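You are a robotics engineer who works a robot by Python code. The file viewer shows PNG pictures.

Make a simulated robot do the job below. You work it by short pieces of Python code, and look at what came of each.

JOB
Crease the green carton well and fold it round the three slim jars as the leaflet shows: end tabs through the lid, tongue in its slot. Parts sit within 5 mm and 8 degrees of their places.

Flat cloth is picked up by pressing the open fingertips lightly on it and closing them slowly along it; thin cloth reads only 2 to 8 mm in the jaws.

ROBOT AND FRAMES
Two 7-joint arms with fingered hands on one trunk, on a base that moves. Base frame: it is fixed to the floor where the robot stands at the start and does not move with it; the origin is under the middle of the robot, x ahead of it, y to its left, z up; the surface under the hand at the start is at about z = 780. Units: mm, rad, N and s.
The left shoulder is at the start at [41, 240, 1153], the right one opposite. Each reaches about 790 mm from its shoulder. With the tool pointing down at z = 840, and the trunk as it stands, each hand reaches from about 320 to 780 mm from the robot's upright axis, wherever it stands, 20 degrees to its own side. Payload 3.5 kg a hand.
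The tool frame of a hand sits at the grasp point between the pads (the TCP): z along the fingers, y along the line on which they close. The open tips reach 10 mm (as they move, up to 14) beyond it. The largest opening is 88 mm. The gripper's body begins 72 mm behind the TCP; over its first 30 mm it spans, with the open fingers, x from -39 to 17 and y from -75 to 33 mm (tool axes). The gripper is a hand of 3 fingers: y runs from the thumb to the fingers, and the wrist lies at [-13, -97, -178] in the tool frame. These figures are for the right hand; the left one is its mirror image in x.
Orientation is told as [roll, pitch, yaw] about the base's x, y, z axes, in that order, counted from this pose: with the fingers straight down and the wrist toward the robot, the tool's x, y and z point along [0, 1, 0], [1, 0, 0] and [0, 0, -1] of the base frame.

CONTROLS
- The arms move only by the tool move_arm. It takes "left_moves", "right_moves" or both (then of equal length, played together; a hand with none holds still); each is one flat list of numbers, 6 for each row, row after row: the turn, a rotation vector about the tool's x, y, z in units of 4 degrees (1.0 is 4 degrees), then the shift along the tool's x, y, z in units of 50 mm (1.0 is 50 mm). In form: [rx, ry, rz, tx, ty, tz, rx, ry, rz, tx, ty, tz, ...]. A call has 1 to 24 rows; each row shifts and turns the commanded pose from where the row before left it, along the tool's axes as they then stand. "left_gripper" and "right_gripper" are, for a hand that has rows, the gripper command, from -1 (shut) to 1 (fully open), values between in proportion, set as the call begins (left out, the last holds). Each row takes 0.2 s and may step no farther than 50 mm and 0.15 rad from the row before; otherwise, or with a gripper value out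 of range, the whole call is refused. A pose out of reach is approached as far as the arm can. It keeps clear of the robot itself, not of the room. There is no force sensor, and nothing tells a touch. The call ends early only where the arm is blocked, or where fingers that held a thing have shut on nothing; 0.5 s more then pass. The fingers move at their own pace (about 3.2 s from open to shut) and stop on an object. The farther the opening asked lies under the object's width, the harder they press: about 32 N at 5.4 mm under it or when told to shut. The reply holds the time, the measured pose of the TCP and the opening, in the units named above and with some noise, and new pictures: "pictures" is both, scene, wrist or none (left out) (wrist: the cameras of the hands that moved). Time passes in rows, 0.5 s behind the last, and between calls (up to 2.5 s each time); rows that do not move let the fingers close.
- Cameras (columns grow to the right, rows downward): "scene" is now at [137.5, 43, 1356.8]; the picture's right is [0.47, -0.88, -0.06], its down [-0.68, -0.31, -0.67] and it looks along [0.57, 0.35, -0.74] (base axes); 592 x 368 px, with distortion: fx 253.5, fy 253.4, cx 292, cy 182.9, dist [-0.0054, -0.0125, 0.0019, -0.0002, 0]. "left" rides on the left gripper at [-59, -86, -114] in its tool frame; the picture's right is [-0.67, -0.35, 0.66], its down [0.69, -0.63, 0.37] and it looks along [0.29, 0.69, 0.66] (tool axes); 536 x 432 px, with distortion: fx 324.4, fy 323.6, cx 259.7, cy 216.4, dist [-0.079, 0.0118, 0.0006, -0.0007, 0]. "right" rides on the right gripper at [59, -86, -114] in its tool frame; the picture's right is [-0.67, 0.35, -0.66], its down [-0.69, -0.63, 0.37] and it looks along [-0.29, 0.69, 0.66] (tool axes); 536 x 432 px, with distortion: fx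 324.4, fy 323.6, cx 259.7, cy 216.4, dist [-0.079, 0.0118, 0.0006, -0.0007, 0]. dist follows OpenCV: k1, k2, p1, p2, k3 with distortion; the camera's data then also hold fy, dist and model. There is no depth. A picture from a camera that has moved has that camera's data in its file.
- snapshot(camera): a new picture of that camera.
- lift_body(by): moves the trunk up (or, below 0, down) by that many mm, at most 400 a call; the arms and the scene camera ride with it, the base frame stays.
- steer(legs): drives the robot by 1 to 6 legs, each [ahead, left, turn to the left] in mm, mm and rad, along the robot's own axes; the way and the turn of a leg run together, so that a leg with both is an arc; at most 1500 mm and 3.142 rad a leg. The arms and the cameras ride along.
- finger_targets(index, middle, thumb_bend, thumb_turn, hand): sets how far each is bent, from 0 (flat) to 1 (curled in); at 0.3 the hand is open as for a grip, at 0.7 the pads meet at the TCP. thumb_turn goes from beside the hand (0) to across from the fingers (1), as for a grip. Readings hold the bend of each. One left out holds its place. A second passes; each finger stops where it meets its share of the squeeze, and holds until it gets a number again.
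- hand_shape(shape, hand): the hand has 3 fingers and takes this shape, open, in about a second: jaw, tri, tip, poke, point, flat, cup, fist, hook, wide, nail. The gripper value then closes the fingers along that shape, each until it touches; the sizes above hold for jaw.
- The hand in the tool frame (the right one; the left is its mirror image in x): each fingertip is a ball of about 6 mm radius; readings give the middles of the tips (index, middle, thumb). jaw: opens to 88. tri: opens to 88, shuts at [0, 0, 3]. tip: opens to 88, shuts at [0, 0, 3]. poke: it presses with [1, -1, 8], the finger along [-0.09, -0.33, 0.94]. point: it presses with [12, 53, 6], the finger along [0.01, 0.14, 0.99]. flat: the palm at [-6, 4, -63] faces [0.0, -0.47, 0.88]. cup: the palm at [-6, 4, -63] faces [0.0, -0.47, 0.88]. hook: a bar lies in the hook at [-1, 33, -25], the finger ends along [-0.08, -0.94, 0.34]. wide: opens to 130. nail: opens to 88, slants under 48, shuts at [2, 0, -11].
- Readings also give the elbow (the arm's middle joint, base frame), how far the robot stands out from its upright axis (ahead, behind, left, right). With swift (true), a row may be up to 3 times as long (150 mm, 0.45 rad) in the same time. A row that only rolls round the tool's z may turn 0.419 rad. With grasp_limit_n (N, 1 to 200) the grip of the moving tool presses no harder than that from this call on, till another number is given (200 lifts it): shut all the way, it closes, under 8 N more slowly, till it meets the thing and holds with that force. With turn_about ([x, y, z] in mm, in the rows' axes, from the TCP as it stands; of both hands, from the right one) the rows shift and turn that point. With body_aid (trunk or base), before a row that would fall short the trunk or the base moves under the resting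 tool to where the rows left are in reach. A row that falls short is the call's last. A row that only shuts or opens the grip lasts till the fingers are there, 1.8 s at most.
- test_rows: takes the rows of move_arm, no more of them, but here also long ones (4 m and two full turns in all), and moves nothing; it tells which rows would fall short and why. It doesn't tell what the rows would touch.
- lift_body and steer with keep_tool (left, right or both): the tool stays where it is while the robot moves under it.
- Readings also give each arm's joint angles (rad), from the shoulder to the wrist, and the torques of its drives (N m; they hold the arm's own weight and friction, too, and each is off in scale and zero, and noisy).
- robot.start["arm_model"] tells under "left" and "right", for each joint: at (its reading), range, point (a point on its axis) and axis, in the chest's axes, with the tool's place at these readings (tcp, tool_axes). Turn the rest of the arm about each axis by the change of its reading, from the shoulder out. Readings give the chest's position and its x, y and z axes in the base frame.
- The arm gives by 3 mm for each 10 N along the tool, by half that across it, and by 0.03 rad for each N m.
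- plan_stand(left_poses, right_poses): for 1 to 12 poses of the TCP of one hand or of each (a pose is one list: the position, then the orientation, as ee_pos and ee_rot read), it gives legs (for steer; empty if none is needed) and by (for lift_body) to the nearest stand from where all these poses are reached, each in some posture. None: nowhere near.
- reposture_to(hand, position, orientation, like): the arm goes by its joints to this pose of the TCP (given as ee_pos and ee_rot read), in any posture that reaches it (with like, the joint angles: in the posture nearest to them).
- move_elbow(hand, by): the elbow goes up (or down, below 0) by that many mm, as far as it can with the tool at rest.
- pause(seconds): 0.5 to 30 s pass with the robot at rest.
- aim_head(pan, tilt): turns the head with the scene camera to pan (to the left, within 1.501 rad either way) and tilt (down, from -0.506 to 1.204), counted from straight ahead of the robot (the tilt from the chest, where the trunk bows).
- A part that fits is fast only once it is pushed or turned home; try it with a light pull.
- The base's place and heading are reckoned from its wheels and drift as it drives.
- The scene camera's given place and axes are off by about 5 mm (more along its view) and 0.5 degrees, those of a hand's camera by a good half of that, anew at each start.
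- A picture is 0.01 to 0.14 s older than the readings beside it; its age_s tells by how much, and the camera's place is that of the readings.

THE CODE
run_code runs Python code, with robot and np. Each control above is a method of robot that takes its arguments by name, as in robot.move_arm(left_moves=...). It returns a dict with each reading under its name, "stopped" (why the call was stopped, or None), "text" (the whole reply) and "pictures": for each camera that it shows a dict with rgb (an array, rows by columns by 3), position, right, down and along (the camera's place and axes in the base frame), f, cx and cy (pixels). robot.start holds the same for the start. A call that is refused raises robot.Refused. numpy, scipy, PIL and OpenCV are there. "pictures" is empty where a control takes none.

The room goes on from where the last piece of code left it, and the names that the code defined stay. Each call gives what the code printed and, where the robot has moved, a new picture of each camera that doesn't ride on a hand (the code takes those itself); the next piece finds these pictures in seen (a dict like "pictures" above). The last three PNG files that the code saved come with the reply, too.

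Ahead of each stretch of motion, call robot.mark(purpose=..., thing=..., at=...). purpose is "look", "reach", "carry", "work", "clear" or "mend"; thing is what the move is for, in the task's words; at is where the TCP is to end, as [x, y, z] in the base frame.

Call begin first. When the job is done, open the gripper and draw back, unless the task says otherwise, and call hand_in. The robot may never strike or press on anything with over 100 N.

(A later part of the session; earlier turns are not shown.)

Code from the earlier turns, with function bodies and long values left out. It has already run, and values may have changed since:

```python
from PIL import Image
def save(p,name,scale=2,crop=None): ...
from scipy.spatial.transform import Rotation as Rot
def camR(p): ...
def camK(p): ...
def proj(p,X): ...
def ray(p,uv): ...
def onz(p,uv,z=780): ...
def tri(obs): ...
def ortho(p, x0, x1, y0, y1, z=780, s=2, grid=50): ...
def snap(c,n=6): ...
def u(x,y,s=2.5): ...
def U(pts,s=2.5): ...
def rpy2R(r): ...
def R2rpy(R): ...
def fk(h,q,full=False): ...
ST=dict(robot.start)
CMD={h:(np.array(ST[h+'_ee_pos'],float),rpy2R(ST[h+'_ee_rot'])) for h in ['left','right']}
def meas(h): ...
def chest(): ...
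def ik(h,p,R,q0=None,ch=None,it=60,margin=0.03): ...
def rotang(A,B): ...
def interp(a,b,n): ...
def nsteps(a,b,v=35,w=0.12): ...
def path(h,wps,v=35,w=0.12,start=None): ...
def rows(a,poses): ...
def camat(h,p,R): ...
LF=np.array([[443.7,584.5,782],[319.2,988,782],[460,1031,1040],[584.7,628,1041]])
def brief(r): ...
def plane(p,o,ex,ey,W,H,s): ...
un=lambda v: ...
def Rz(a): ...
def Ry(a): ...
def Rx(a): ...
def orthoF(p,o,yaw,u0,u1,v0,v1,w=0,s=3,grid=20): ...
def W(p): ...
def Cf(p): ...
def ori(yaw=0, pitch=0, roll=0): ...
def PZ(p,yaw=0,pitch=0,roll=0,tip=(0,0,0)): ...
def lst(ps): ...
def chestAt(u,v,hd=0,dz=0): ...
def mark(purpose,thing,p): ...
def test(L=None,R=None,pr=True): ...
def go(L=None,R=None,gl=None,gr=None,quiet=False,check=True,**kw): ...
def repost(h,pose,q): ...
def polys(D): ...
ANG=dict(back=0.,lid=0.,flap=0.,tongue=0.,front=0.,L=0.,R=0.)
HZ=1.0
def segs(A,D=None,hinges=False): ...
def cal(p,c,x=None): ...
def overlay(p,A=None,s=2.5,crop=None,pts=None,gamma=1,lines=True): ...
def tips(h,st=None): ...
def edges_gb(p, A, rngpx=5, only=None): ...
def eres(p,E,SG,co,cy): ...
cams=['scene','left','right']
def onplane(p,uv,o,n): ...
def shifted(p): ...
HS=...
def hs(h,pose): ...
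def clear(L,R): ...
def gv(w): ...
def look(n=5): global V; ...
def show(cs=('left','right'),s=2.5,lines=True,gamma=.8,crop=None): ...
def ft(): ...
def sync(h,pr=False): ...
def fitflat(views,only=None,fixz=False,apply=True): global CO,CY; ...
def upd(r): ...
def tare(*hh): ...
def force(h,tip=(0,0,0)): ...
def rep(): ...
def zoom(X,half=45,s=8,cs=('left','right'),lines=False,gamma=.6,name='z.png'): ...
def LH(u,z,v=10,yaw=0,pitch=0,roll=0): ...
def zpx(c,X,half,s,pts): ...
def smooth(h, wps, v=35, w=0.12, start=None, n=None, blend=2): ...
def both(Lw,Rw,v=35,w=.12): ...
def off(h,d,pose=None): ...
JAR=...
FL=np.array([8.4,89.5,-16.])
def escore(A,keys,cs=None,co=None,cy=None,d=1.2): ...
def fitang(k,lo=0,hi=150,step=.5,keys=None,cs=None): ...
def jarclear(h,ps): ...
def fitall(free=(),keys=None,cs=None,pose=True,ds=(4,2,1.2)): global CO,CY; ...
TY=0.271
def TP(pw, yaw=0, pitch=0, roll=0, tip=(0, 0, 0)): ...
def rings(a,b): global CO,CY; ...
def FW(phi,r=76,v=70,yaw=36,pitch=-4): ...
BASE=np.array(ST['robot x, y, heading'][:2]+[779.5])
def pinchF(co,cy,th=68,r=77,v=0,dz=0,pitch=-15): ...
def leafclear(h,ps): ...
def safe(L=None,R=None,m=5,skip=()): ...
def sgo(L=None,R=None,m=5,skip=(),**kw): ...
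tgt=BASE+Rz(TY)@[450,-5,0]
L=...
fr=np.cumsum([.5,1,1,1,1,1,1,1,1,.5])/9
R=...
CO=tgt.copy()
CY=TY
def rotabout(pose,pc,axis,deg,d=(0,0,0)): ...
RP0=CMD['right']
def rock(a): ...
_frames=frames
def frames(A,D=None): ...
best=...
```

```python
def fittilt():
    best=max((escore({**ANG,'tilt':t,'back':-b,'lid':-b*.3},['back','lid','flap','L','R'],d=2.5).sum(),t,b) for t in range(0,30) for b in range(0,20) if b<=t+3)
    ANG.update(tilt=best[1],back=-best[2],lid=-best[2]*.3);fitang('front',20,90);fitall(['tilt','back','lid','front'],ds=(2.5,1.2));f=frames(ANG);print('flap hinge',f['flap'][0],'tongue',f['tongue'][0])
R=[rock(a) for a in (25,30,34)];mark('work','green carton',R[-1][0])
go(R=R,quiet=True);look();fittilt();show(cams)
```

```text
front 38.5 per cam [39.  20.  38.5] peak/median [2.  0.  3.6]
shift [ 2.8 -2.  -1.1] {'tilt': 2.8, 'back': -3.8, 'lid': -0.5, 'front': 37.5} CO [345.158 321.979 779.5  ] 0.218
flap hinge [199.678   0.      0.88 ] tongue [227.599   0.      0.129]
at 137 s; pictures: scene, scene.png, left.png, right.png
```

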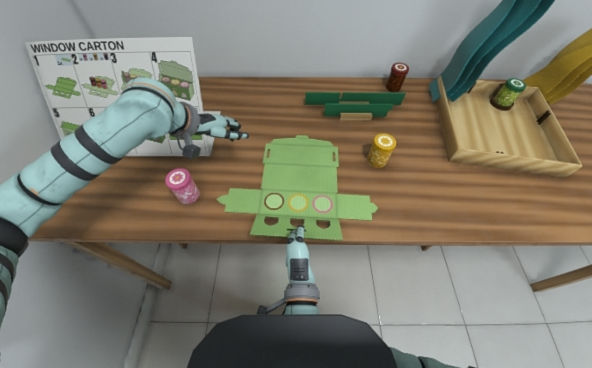

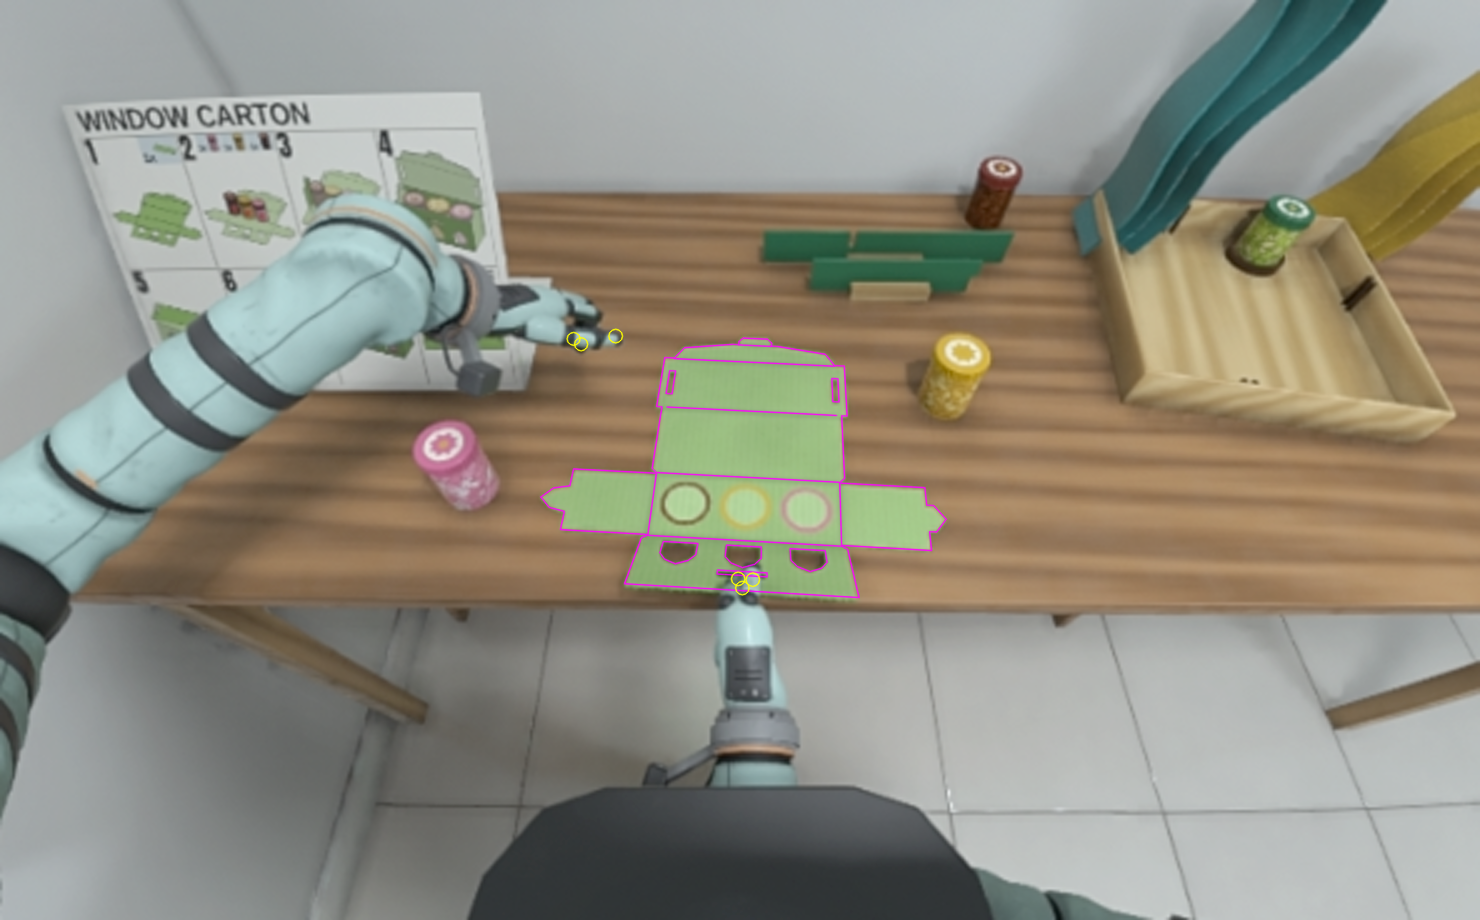

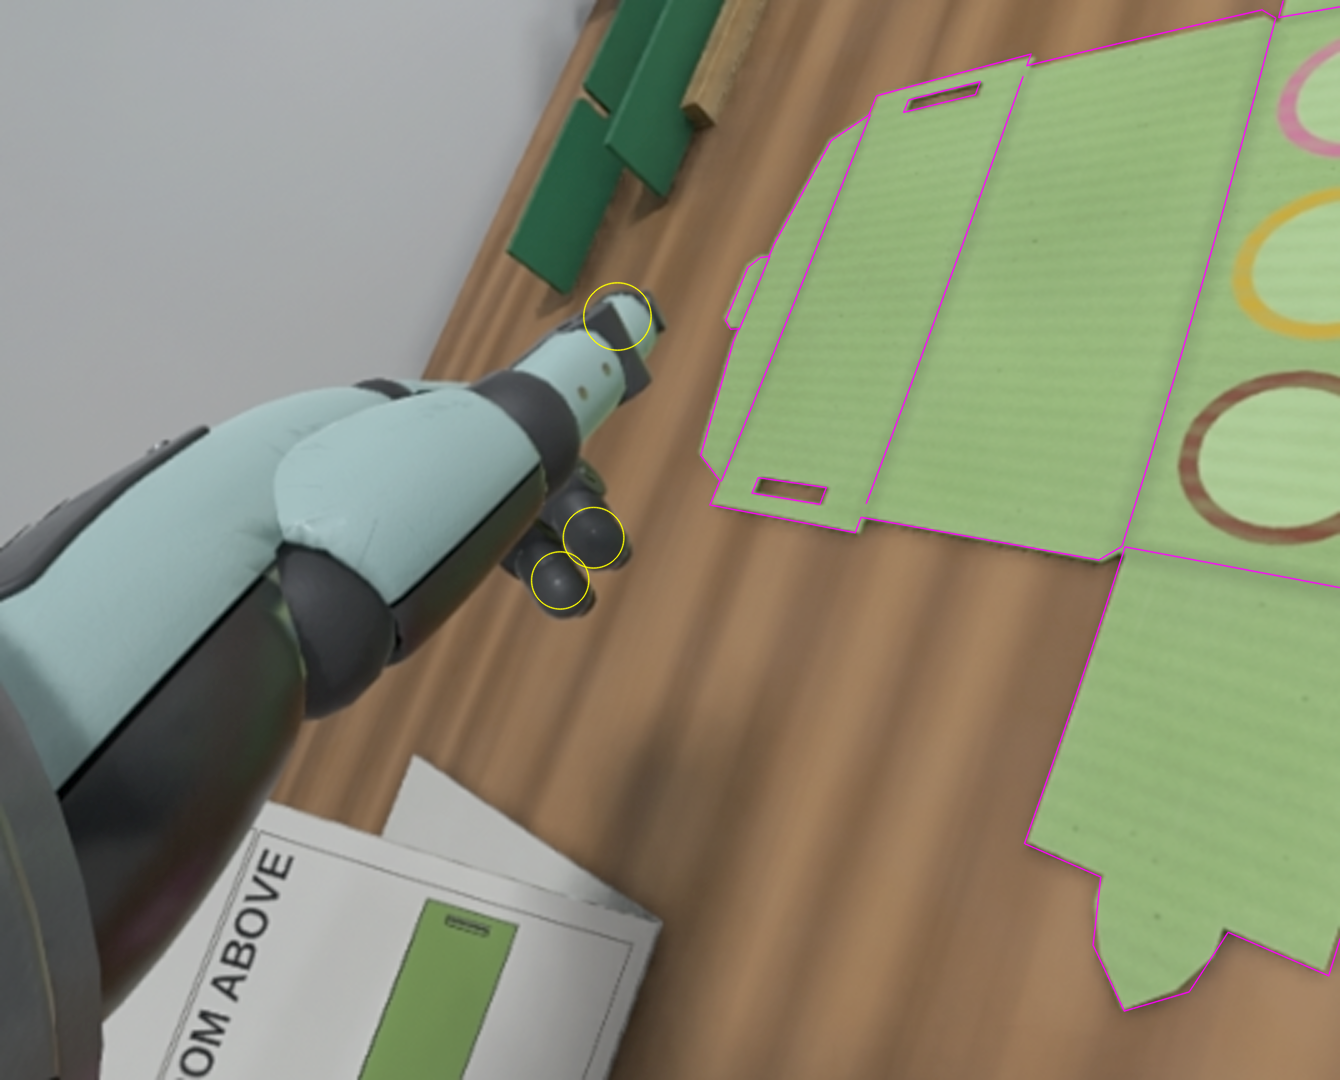

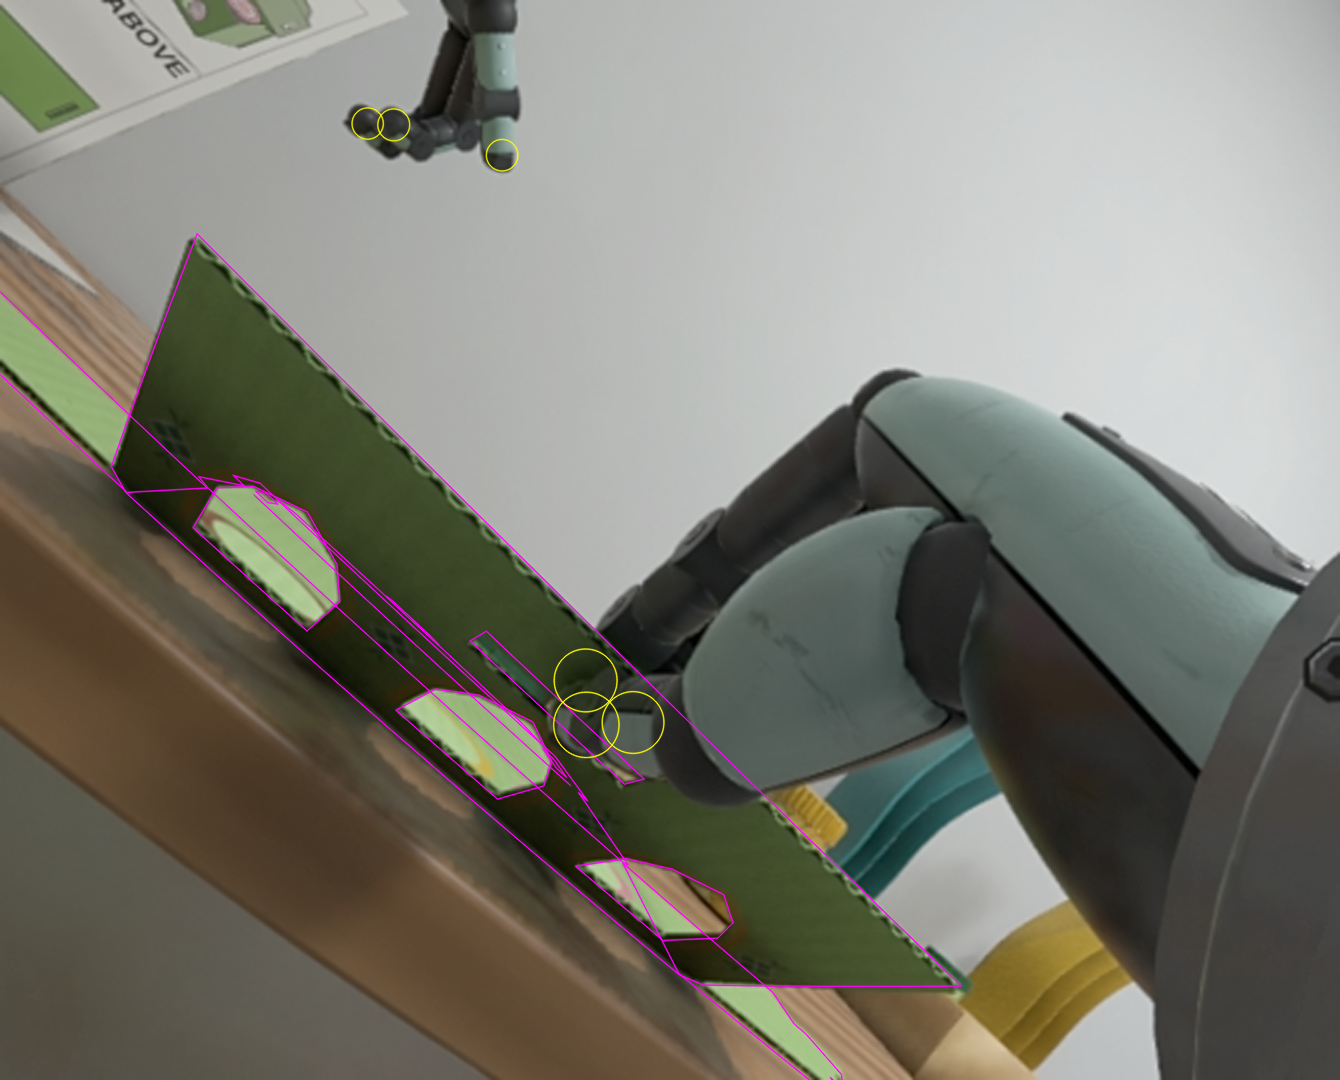

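```python
def ramp(g): return rotabout(RP0,[236,0,0],[0,1,0],g)
def rampH(g):
    p,R_=ramp(g);return (p,ramp(g*.7)[1])
R=[rock(a) for a in (31,25,18,11,4)]+[rampH(g) for g in (1,5,10,15,20,25,28,29)]
Lpre=PZ([152,128,22],-55,-2,tip=FL)
L=smooth('left',[PZ([140,150,90],-50,0,tip=FL),Lpre],n=len(R))
print(safe(L,R),test(L,R))
mark('reach','lid of the green carton',Lpre[0])
upd(robot.hand_shape(shape='flat',hand='left'))
sgo(L,R);ft();look();show(cams,lines=False)
```

```text
every row is in reach
left fingertips at the last pose, as now bent (base frame): [[410.0, 511.0, 797.0], [423.0, 520.0, 792.0], [396.0, 477.0, 818.0]]
right fingertips at the last pose, as now bent (base frame): [[354.0, 328.0, 986.0], [357.0, 317.0, 986.0], [346.0, 323.0, 987.0]]
{'lpink': 20, 'rtable': 24} True
near {'lpink': 20, 'rtable': 24}
left flat [0.01, 0.01, 0.32, 0.0] [[-9.4, 78.5, -17.0], [9.0, 86.0, -13.5], [-33.9, 47.2, -39.1]] -> carton [[131.0, 129.2, 23.1], [150.4, 133.5, 19.8], [92.6, 141.6, 44.1]]
right jaw [0.7, 0.71, 0.69, 1.0] [[2.2, 2.1, 3.6], [-10.7, 1.8, 2.9], [-1.5, -6.3, 2.0]] -> carton [[9.3, 4.9, 206.7], [9.7, -8.0, 207.2], [1.1, 0.8, 208.3]]
at 142 s; pictures: scene, scene.png, left.png, right.png
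```

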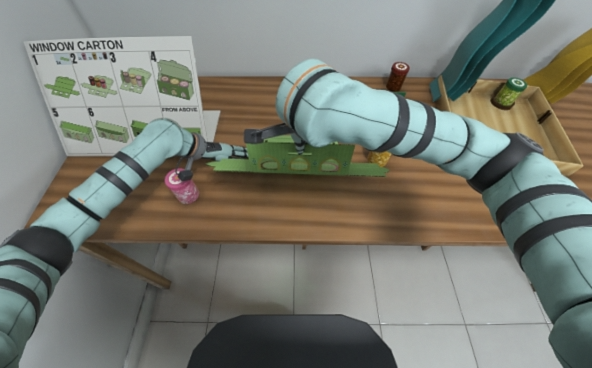

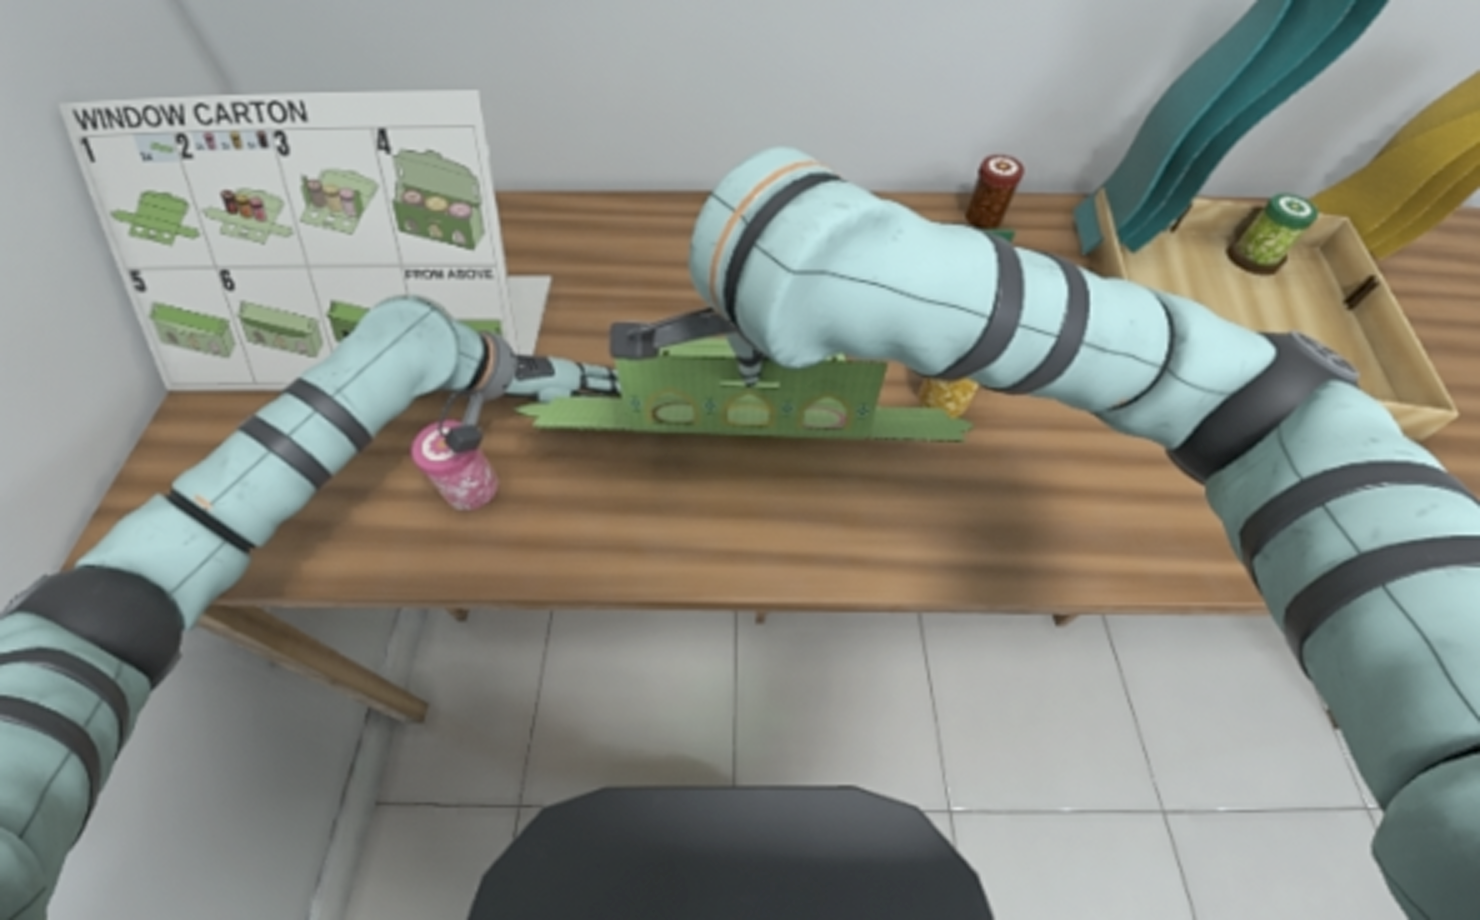

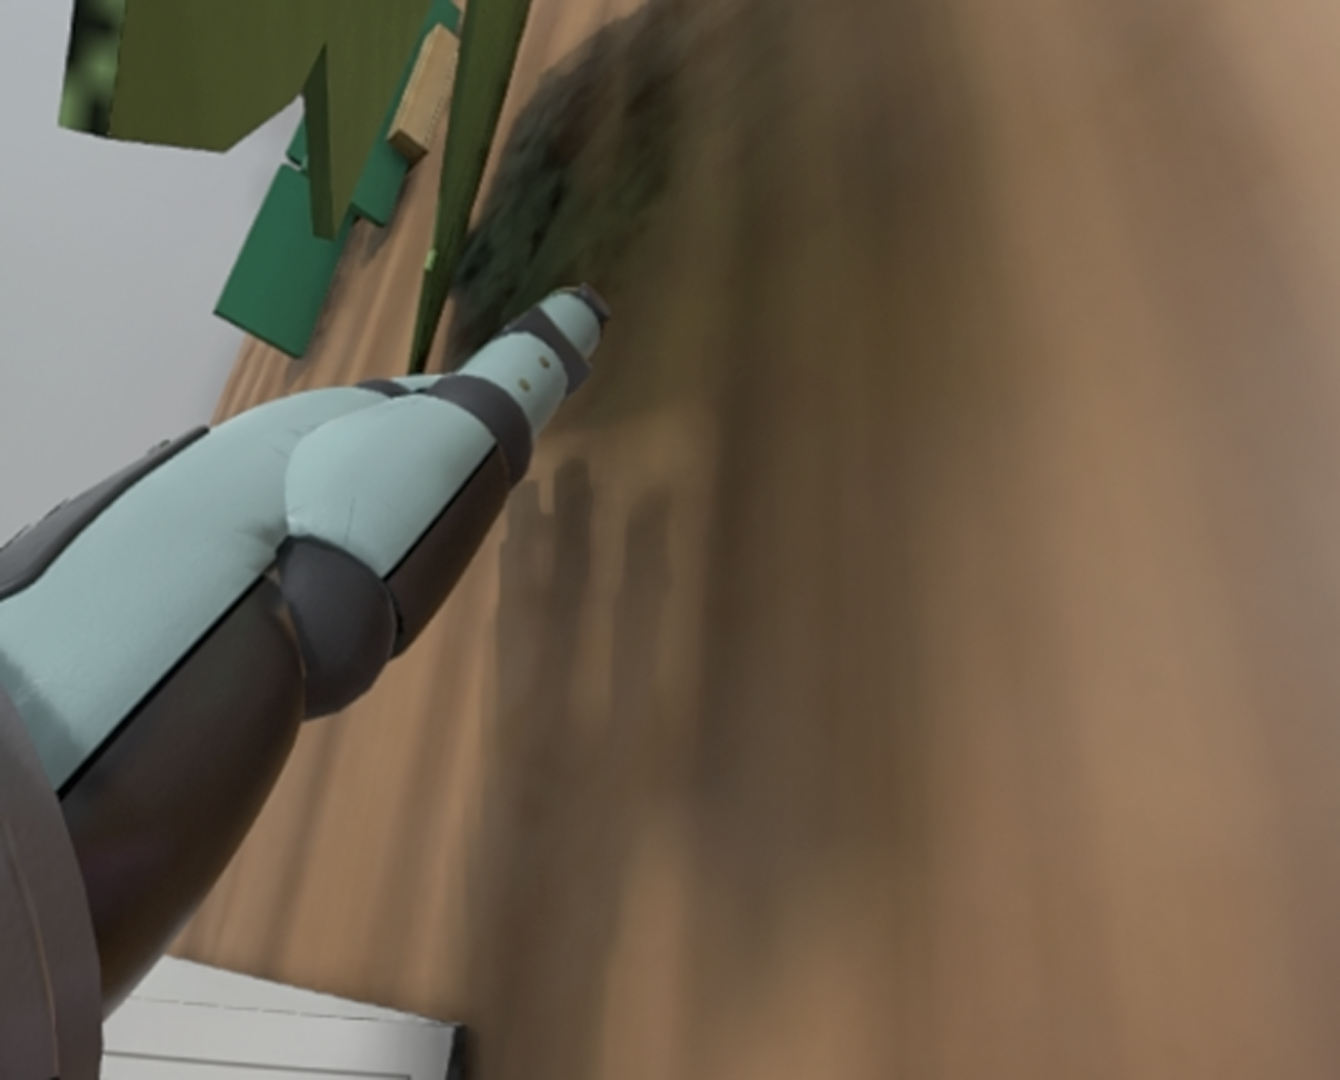

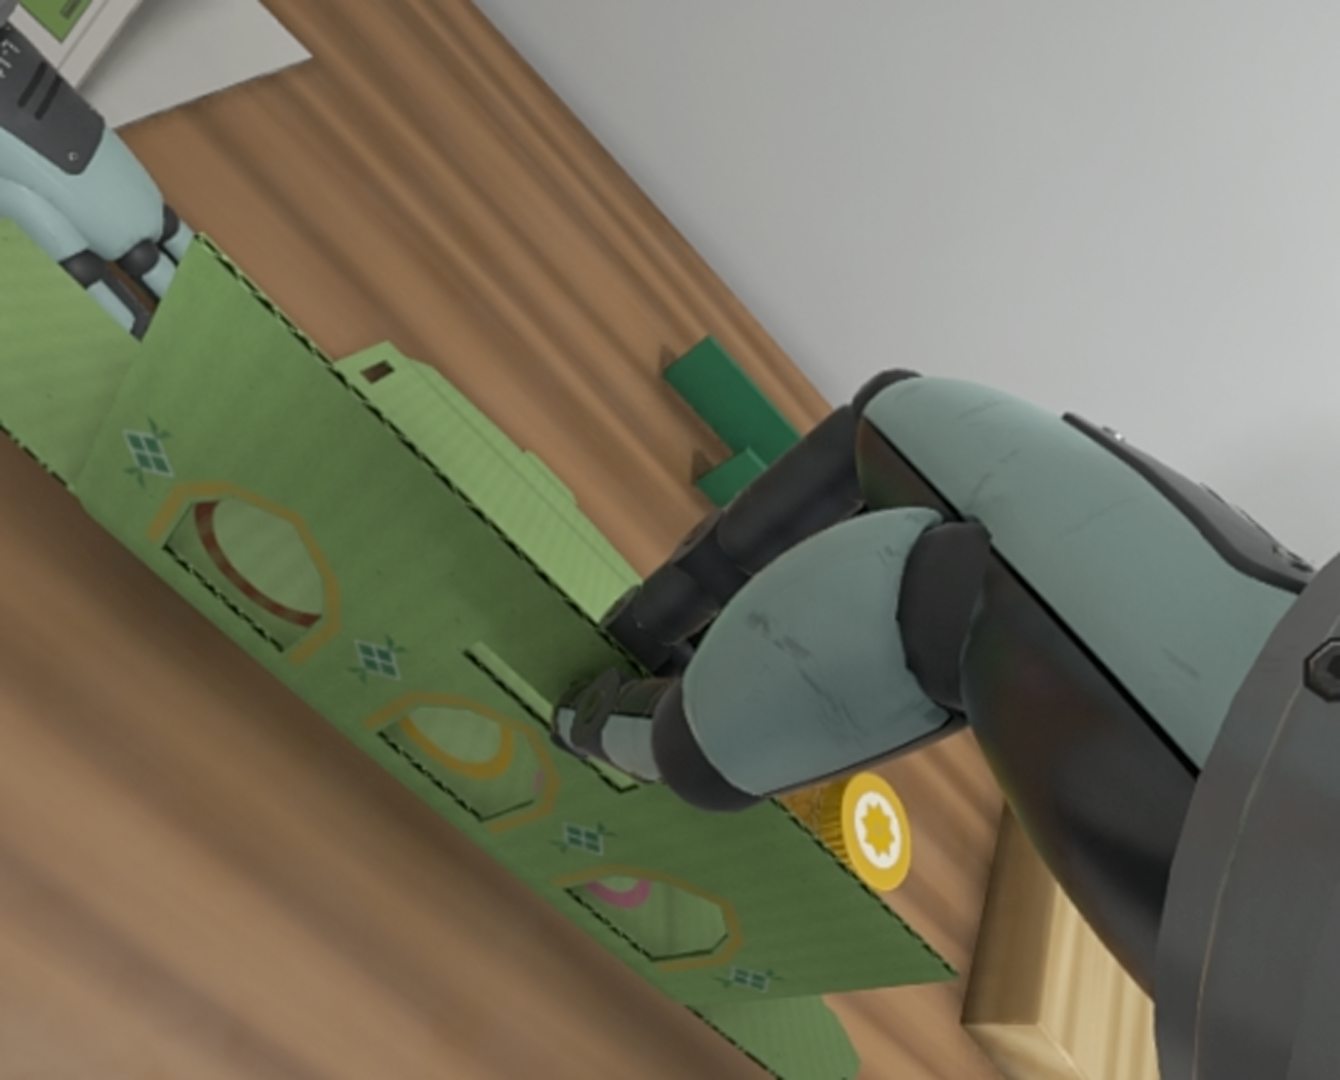

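```python
CO_flat,CY_flat=CO.copy(),CY
def frames(A,D=None):
    f=_frames(A,D);t=A.get('tilt',0);Q=Rx(np.radians(A.get('roll',0)))@Ry(-np.radians(t));c=np.array([-35.8,0,HZ]);d=np.array([0,0,A.get('dz',0)])
    f['base']=(c,np.array([1.,0,0]),np.array([0,1.,0]))
    return {k:(c+d+Q@(o-c),Q@e,Q@tt) for k,(o,e,tt) in f.items()}
CY=0.235;CO=W([37,0,0]);ANG.update(tilt=-32.,dz=134.,back=5.,lid=4.,front=60.,roll=0.)
fitall(['tilt','dz','front','back','lid','roll'],ds=(6,4,2,1.2));f=frames(ANG);print({k:f[k][0].round() for k in f});ft()
RECT={'base':[(0,71.6,96)],'back':[(0,88.7,101.4)],'lid':[(0,76,107.5)],'flap':[(0,20,92),(0,28,50)],'tongue':[(0,12,20)],'front':[(0,87.2,101.4)],'L':[(0,88.2,35),(88,115.5,13)],'R':[(0,88.2,35),(88,106,14)]}
def cdist(X,A=None,keys=None,co=None,cy=None):
    f=frames(A or ANG);X=(np.atleast_2d(X)-(CO if co is None else co))@Rz(CY if cy is None else cy);o={}
    for k in keys or RECT:
        p,e,t=f[k];s=X-p
        o[k]=np.min([np.linalg.norm(s-np.clip(s@e,a,b)[:,None]*e-np.clip(s@t,-w,w)[:,None]*t,axis=1) for a,b,w in RECT[k]],0)
    return o
def cclear(h,ps,A=None,keys=None):
    o={}
    for i,p in enumerate(ps):
        for k,d in cdist(hs(h,p),A[i] if isinstance(A,list) else A,keys).items():
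            d=d-HS[:,3]
            if k not in o or d.min()<o[k][0]: o[k]=(round(float(d.min())),i,int(d.argmin()))
    return {k:v for k,v in o.items() if v[0]<25}
print(cclear('left',[CMD['left']]),Cf(V['left']['position']),Cf(hs('left',CMD['left']))[[0,1,8]],Cf(JAR['pink']))
show(cams)
```

```text
shift [ 1.6  0.8 -0.1] {'tilt': -32.0, 'dz': 131.0, 'front': 62.2, 'back': 5.0, 'lid': -1.0, 'roll': 0.0} CO [382.511 331.745 779.5  ] 0.233
{'back': array([25.,  0., 94.]), 'lid': array([104.,   0.,  54.]), 'flap': array([170.,   0.,  18.]), 'tongue': array([195.,   0.,   5.]), 'front': array([-36.,   0., 132.]), 'L': array([ -5.,  96., 113.]), 'R': array([ -5., -96., 113.]), 'base': array([-36.,   0., 132.])}
left flat [0.01, 0.01, 0.32, 0.0] [[-9.4, 78.5, -17.0], [9.0, 86.0, -13.5], [-33.9, 47.2, -39.1]] -> carton [[94.3, 126.3, 23.1], [113.8, 130.3, 19.8], [56.1, 139.3, 44.1]]
right jaw [0.7, 0.71, 0.69, 1.0] [[2.2, 2.1, 3.6], [-10.7, 1.8, 2.9], [-1.5, -6.3, 2.0]] -> carton [[-29.2, 3.9, 206.7], [-29.1, -9.0, 207.2], [-37.4, -0.1, 208.3]]
{'L': (14, 0, 3)} [-40.502 236.813 113.226] [[ 11.341 286.35  177.393]
 [ 29.531 259.523 137.499]
 [-50.771 240.75  123.46 ]] [-25.898 284.525  81.922]
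at 142 s; pictures: scene.png, left.png, right.png
```

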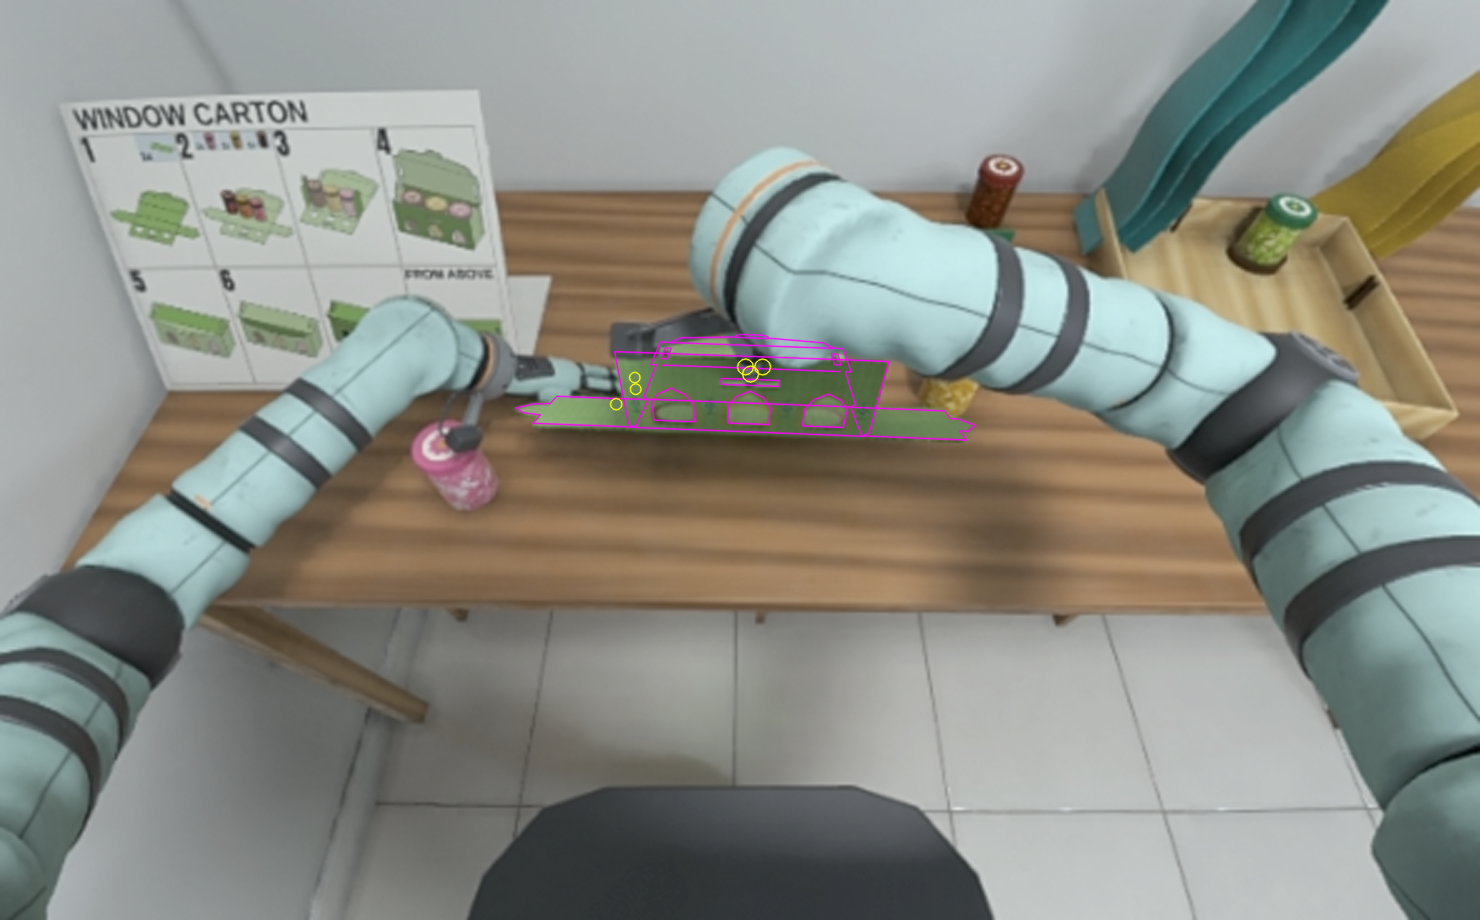

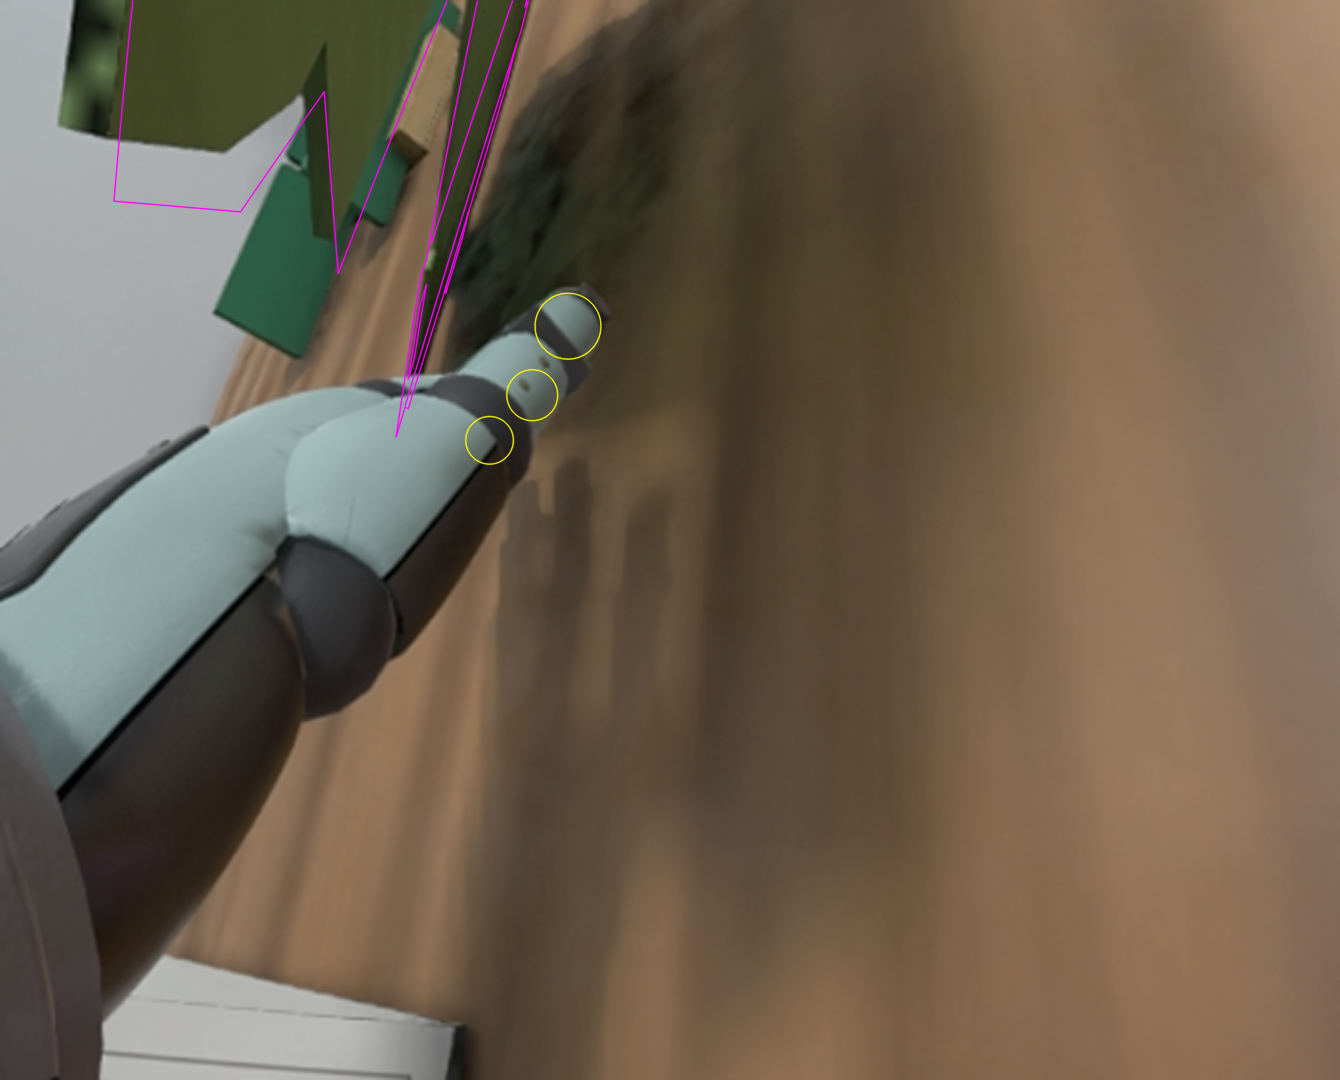

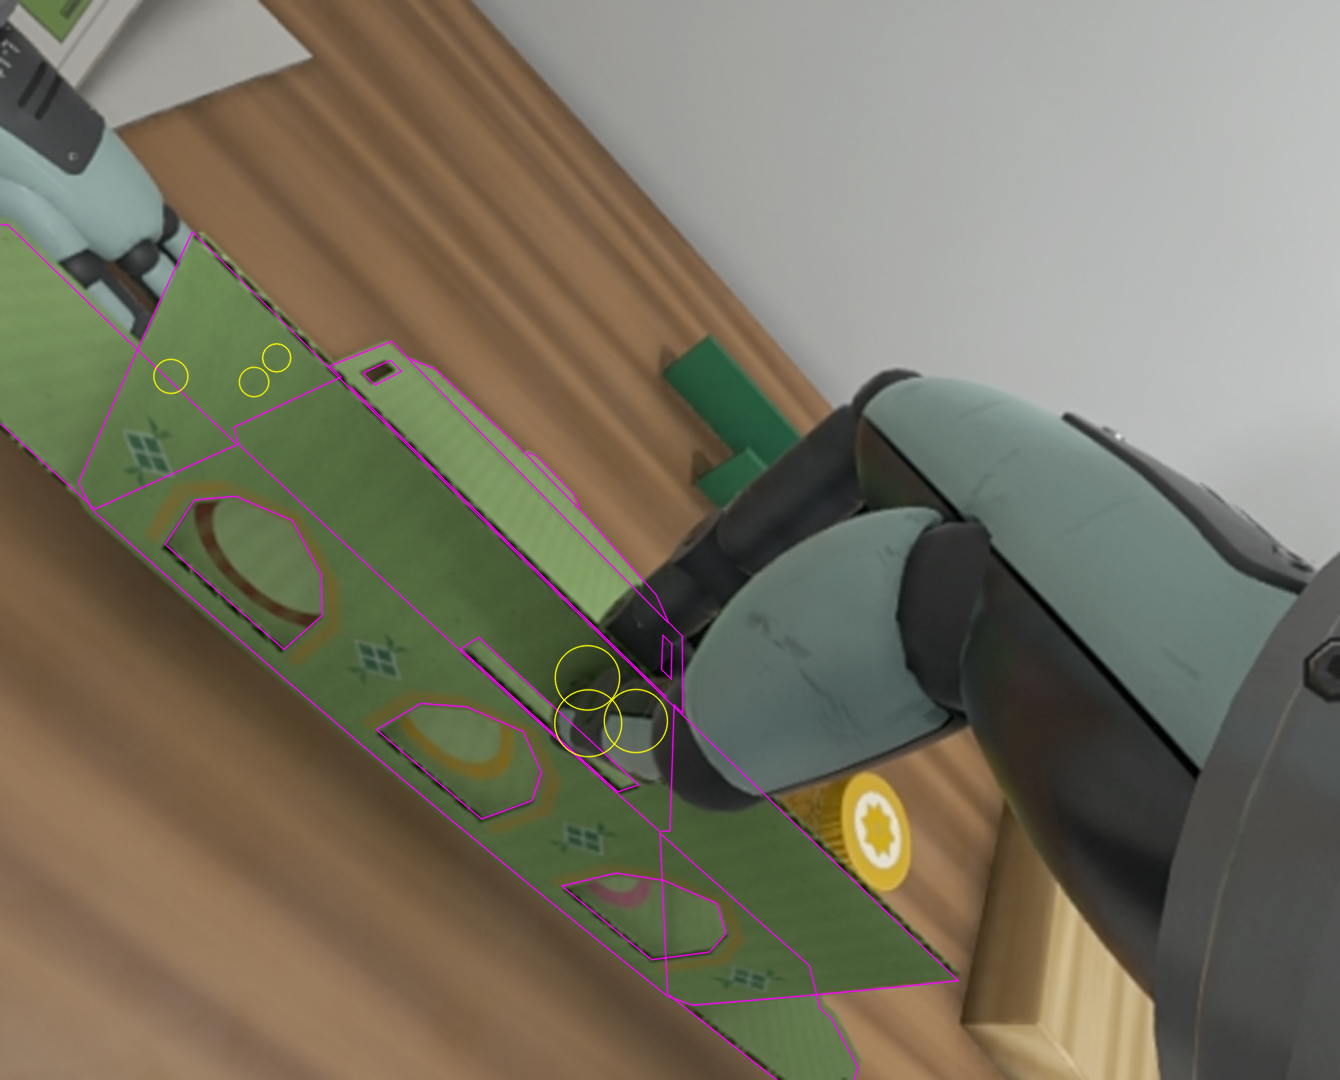

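```python
L=smooth('left',[PZ([118,138,24],-68,0,tip=FL),PZ([130,120,14],-86,-2,tip=FL),PZ([133,84,9],-88,-4,tip=FL)],v=18,w=.09)
print(cclear('left',L));assert min([v[0] for v in cclear('left',L).values()]+[99])>2
mark('reach','lid of the green carton',L[-1][0])
sgo(L);ft();look(2);show(('left',),lines=False);Image.open('left.png').save('a.png')
R=[rampH(g) for g in (28,24,19,14,9,5,2,0)]
mark('work','green carton',R[-1][0])
sgo(R=R);CO=np.array([342.5,323,779.5]);CY=0.232;ANG.update(tilt=4.,dz=0.,back=3.,lid=0.,front=70.,roll=0.)
look();fitall(['tilt','front','back','lid','roll'],ds=(6,4,2,1.2));f=frames(ANG);print({k:f[k][0].round() for k in f});ft();show(('left','scene'))
```

```text
{'lid': (17, 8, 14), 'L': (21, 0, 3)}
Traceback (most recent call last):
  File "code52", line 5, in <module>
    sgo(L);ft();look(2);show(('left',),lines=False);Image.open('left.png').save('a.png')
    ~~~^^^
  File "code46", line 19, in sgo
    o=safe(L,R,m,skip)
  File "code46", line 16, in safe
    if bad: raise RuntimeError('too close, nothing moved: %s %s'%(bad,c))
            ^^^^^^^^^^^^^^^^^^^^^^^^^^^^^^^^^^^^^^^^^^^^^^^^^^^^^^^^^^^^^
RuntimeError: too close, nothing moved: {'lleaf': 2} (221.0, 0, [4, 13])
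at 142 s; pictures: none, as the robot has not moved
```

```python
for yw in (-72,-76,-80,-84):
  for uu in (120,128):
    L=smooth('left',[PZ([116,132,22],-66,0,tip=FL),PZ([uu-3,118,13],yw,0,tip=FL),PZ([uu+2,84,9],yw,-2,tip=FL)],v=18,w=.09)
    As=[{**ANG,'tilt':-32*s,'dz':131*s} for s in np.linspace(1,0,8)]
    m=min(min((cdist(hs('left',L[-1]),A,['L'],co=W([-37*(1-s*s),0,0]))['L']-HS[:,3])) for A,s in zip(As,np.linspace(1,0,8)))
    print(yw,uu,leafclear('left',L),leafclear('left',L[-1:]),jarclear('left',L)['pink'],cclear('left',L),round(m))
print(Cf(hs('left',L[-1]))[[0,1,8]],Cf(LF+np.array([-6,-1,0])+Rz(TY)@[0,26,0]))
```

```text
-72 120 42 53 10 {'lid': (22, 6, 14), 'L': (6, 6, 8)} 6
-72 128 36 46 12 {'lid': (19, 6, 14), 'L': (6, 6, 8)} 6
-76 120 32 43 10 {'lid': (22, 6, 14), 'L': (15, 6, 8)} 15
-76 128 26 36 13 {'lid': (19, 6, 14), 'L': (16, 6, 8)} 16
-80 120 24 33 12 {'lid': (21, 7, 14), 'L': (20, 0, 3)} 24
-80 128 19 27 17 {'lid': (18, 7, 14), 'L': (20, 0, 3)} 27
-84 120 17 24 18 {'lid': (20, 8, 14), 'L': (20, 0, 3)} 35
-84 128 12 17 19 {'lid': (17, 8, 14), 'L': (20, 0, 3)} 38
[[114.501 275.469 164.393]
 [117.889 243.234 124.499]
 [ 38.224 264.552 110.46 ]] [[110.815 258.201   2.5  ]
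 [ 82.807 679.541   2.5  ]
 [229.73  688.883 260.5  ]
 [258.048 267.983 261.5  ]]
at 142 s; pictures: none, as the robot has not moved
```

```python
L=smooth('left',[PZ([116,132,22],-66,0,tip=FL),PZ([125,118,13],-80,0,tip=FL),PZ([132,84,9],-80,-2,tip=FL)],v=18,w=.09)
mark('reach','lid of the green carton',L[-1][0])
sgo(L);ft()
R=[rampH(g) for g in (28,24,19,14,9,5,2,0)]
mark('work','green carton',R[-1][0])
sgo(R=R);CO=np.array([342.5,323,779.5]);CY=0.232;ANG.update(tilt=4.,dz=0.,back=3.,lid=0.,front=70.,roll=0.)
look();fitall(['tilt','front','back','lid','roll'],ds=(6,4,2,1.2));f=frames(ANG);print({k:f[k][0].round() for k in f});ft();show(cams)
```

```text
near {'lpink': 18, 'lleaf': 18}
left flat [0.01, 0.01, 0.32, 0.0] [[-9.4, 78.5, -17.0], [8.9, 87.6, -13.2], [-33.9, 47.2, -39.1]] -> carton [[112.6, 92.5, 10.5], [132.3, 86.6, 7.0], [83.0, 119.8, 31.5]]
right jaw [0.7, 0.71, 0.69, 1.0] [[2.2, 2.1, 3.6], [-10.7, 1.8, 2.9], [-1.5, -6.3, 2.0]] -> carton [[-29.1, 3.7, 206.7], [-29.0, -9.2, 207.2], [-37.4, -0.3, 208.3]]
shift [-2.8 -4.  -2.6] {'tilt': 4.0, 'front': 76.3, 'back': 3.8, 'lid': 1.0, 'roll': 0.6} CO [340.695 318.463 779.5  ] 0.186
{'back': array([36., -0.,  6.]), 'lid': array([124.,  -0.,  18.]), 'flap': array([198.,  -0.,  29.]), 'tongue': array([226.,  -0.,  34.]), 'front': array([-36.,   0.,   1.]), 'L': array([-0., 96.,  4.]), 'R': array([ -0., -96.,   3.]), 'base': array([-36.,   0.,   1.])}
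left flat [0.01, 0.0, 0.32, 0.0] [[-9.4, 78.5, -17.0], [8.7, 90.1, -15.5], [-33.9, 47.2, -39.1]] -> carton [[151.5, 103.4, 10.2], [171.8, 96.1, 9.1], [120.5, 129.2, 31.3]]
right jaw [0.7, 0.71, 0.69, 1.0] [[2.2, 2.1, 3.6], [-10.7, 1.8, 2.9], [-1.5, -6.3, 2.0]] -> carton [[-56.5, 5.5, 71.2], [-55.9, -7.4, 71.8], [-64.5, 1.1, 69.9]]
at 147 s; pictures: scene, scene.png, left.png, right.png
```

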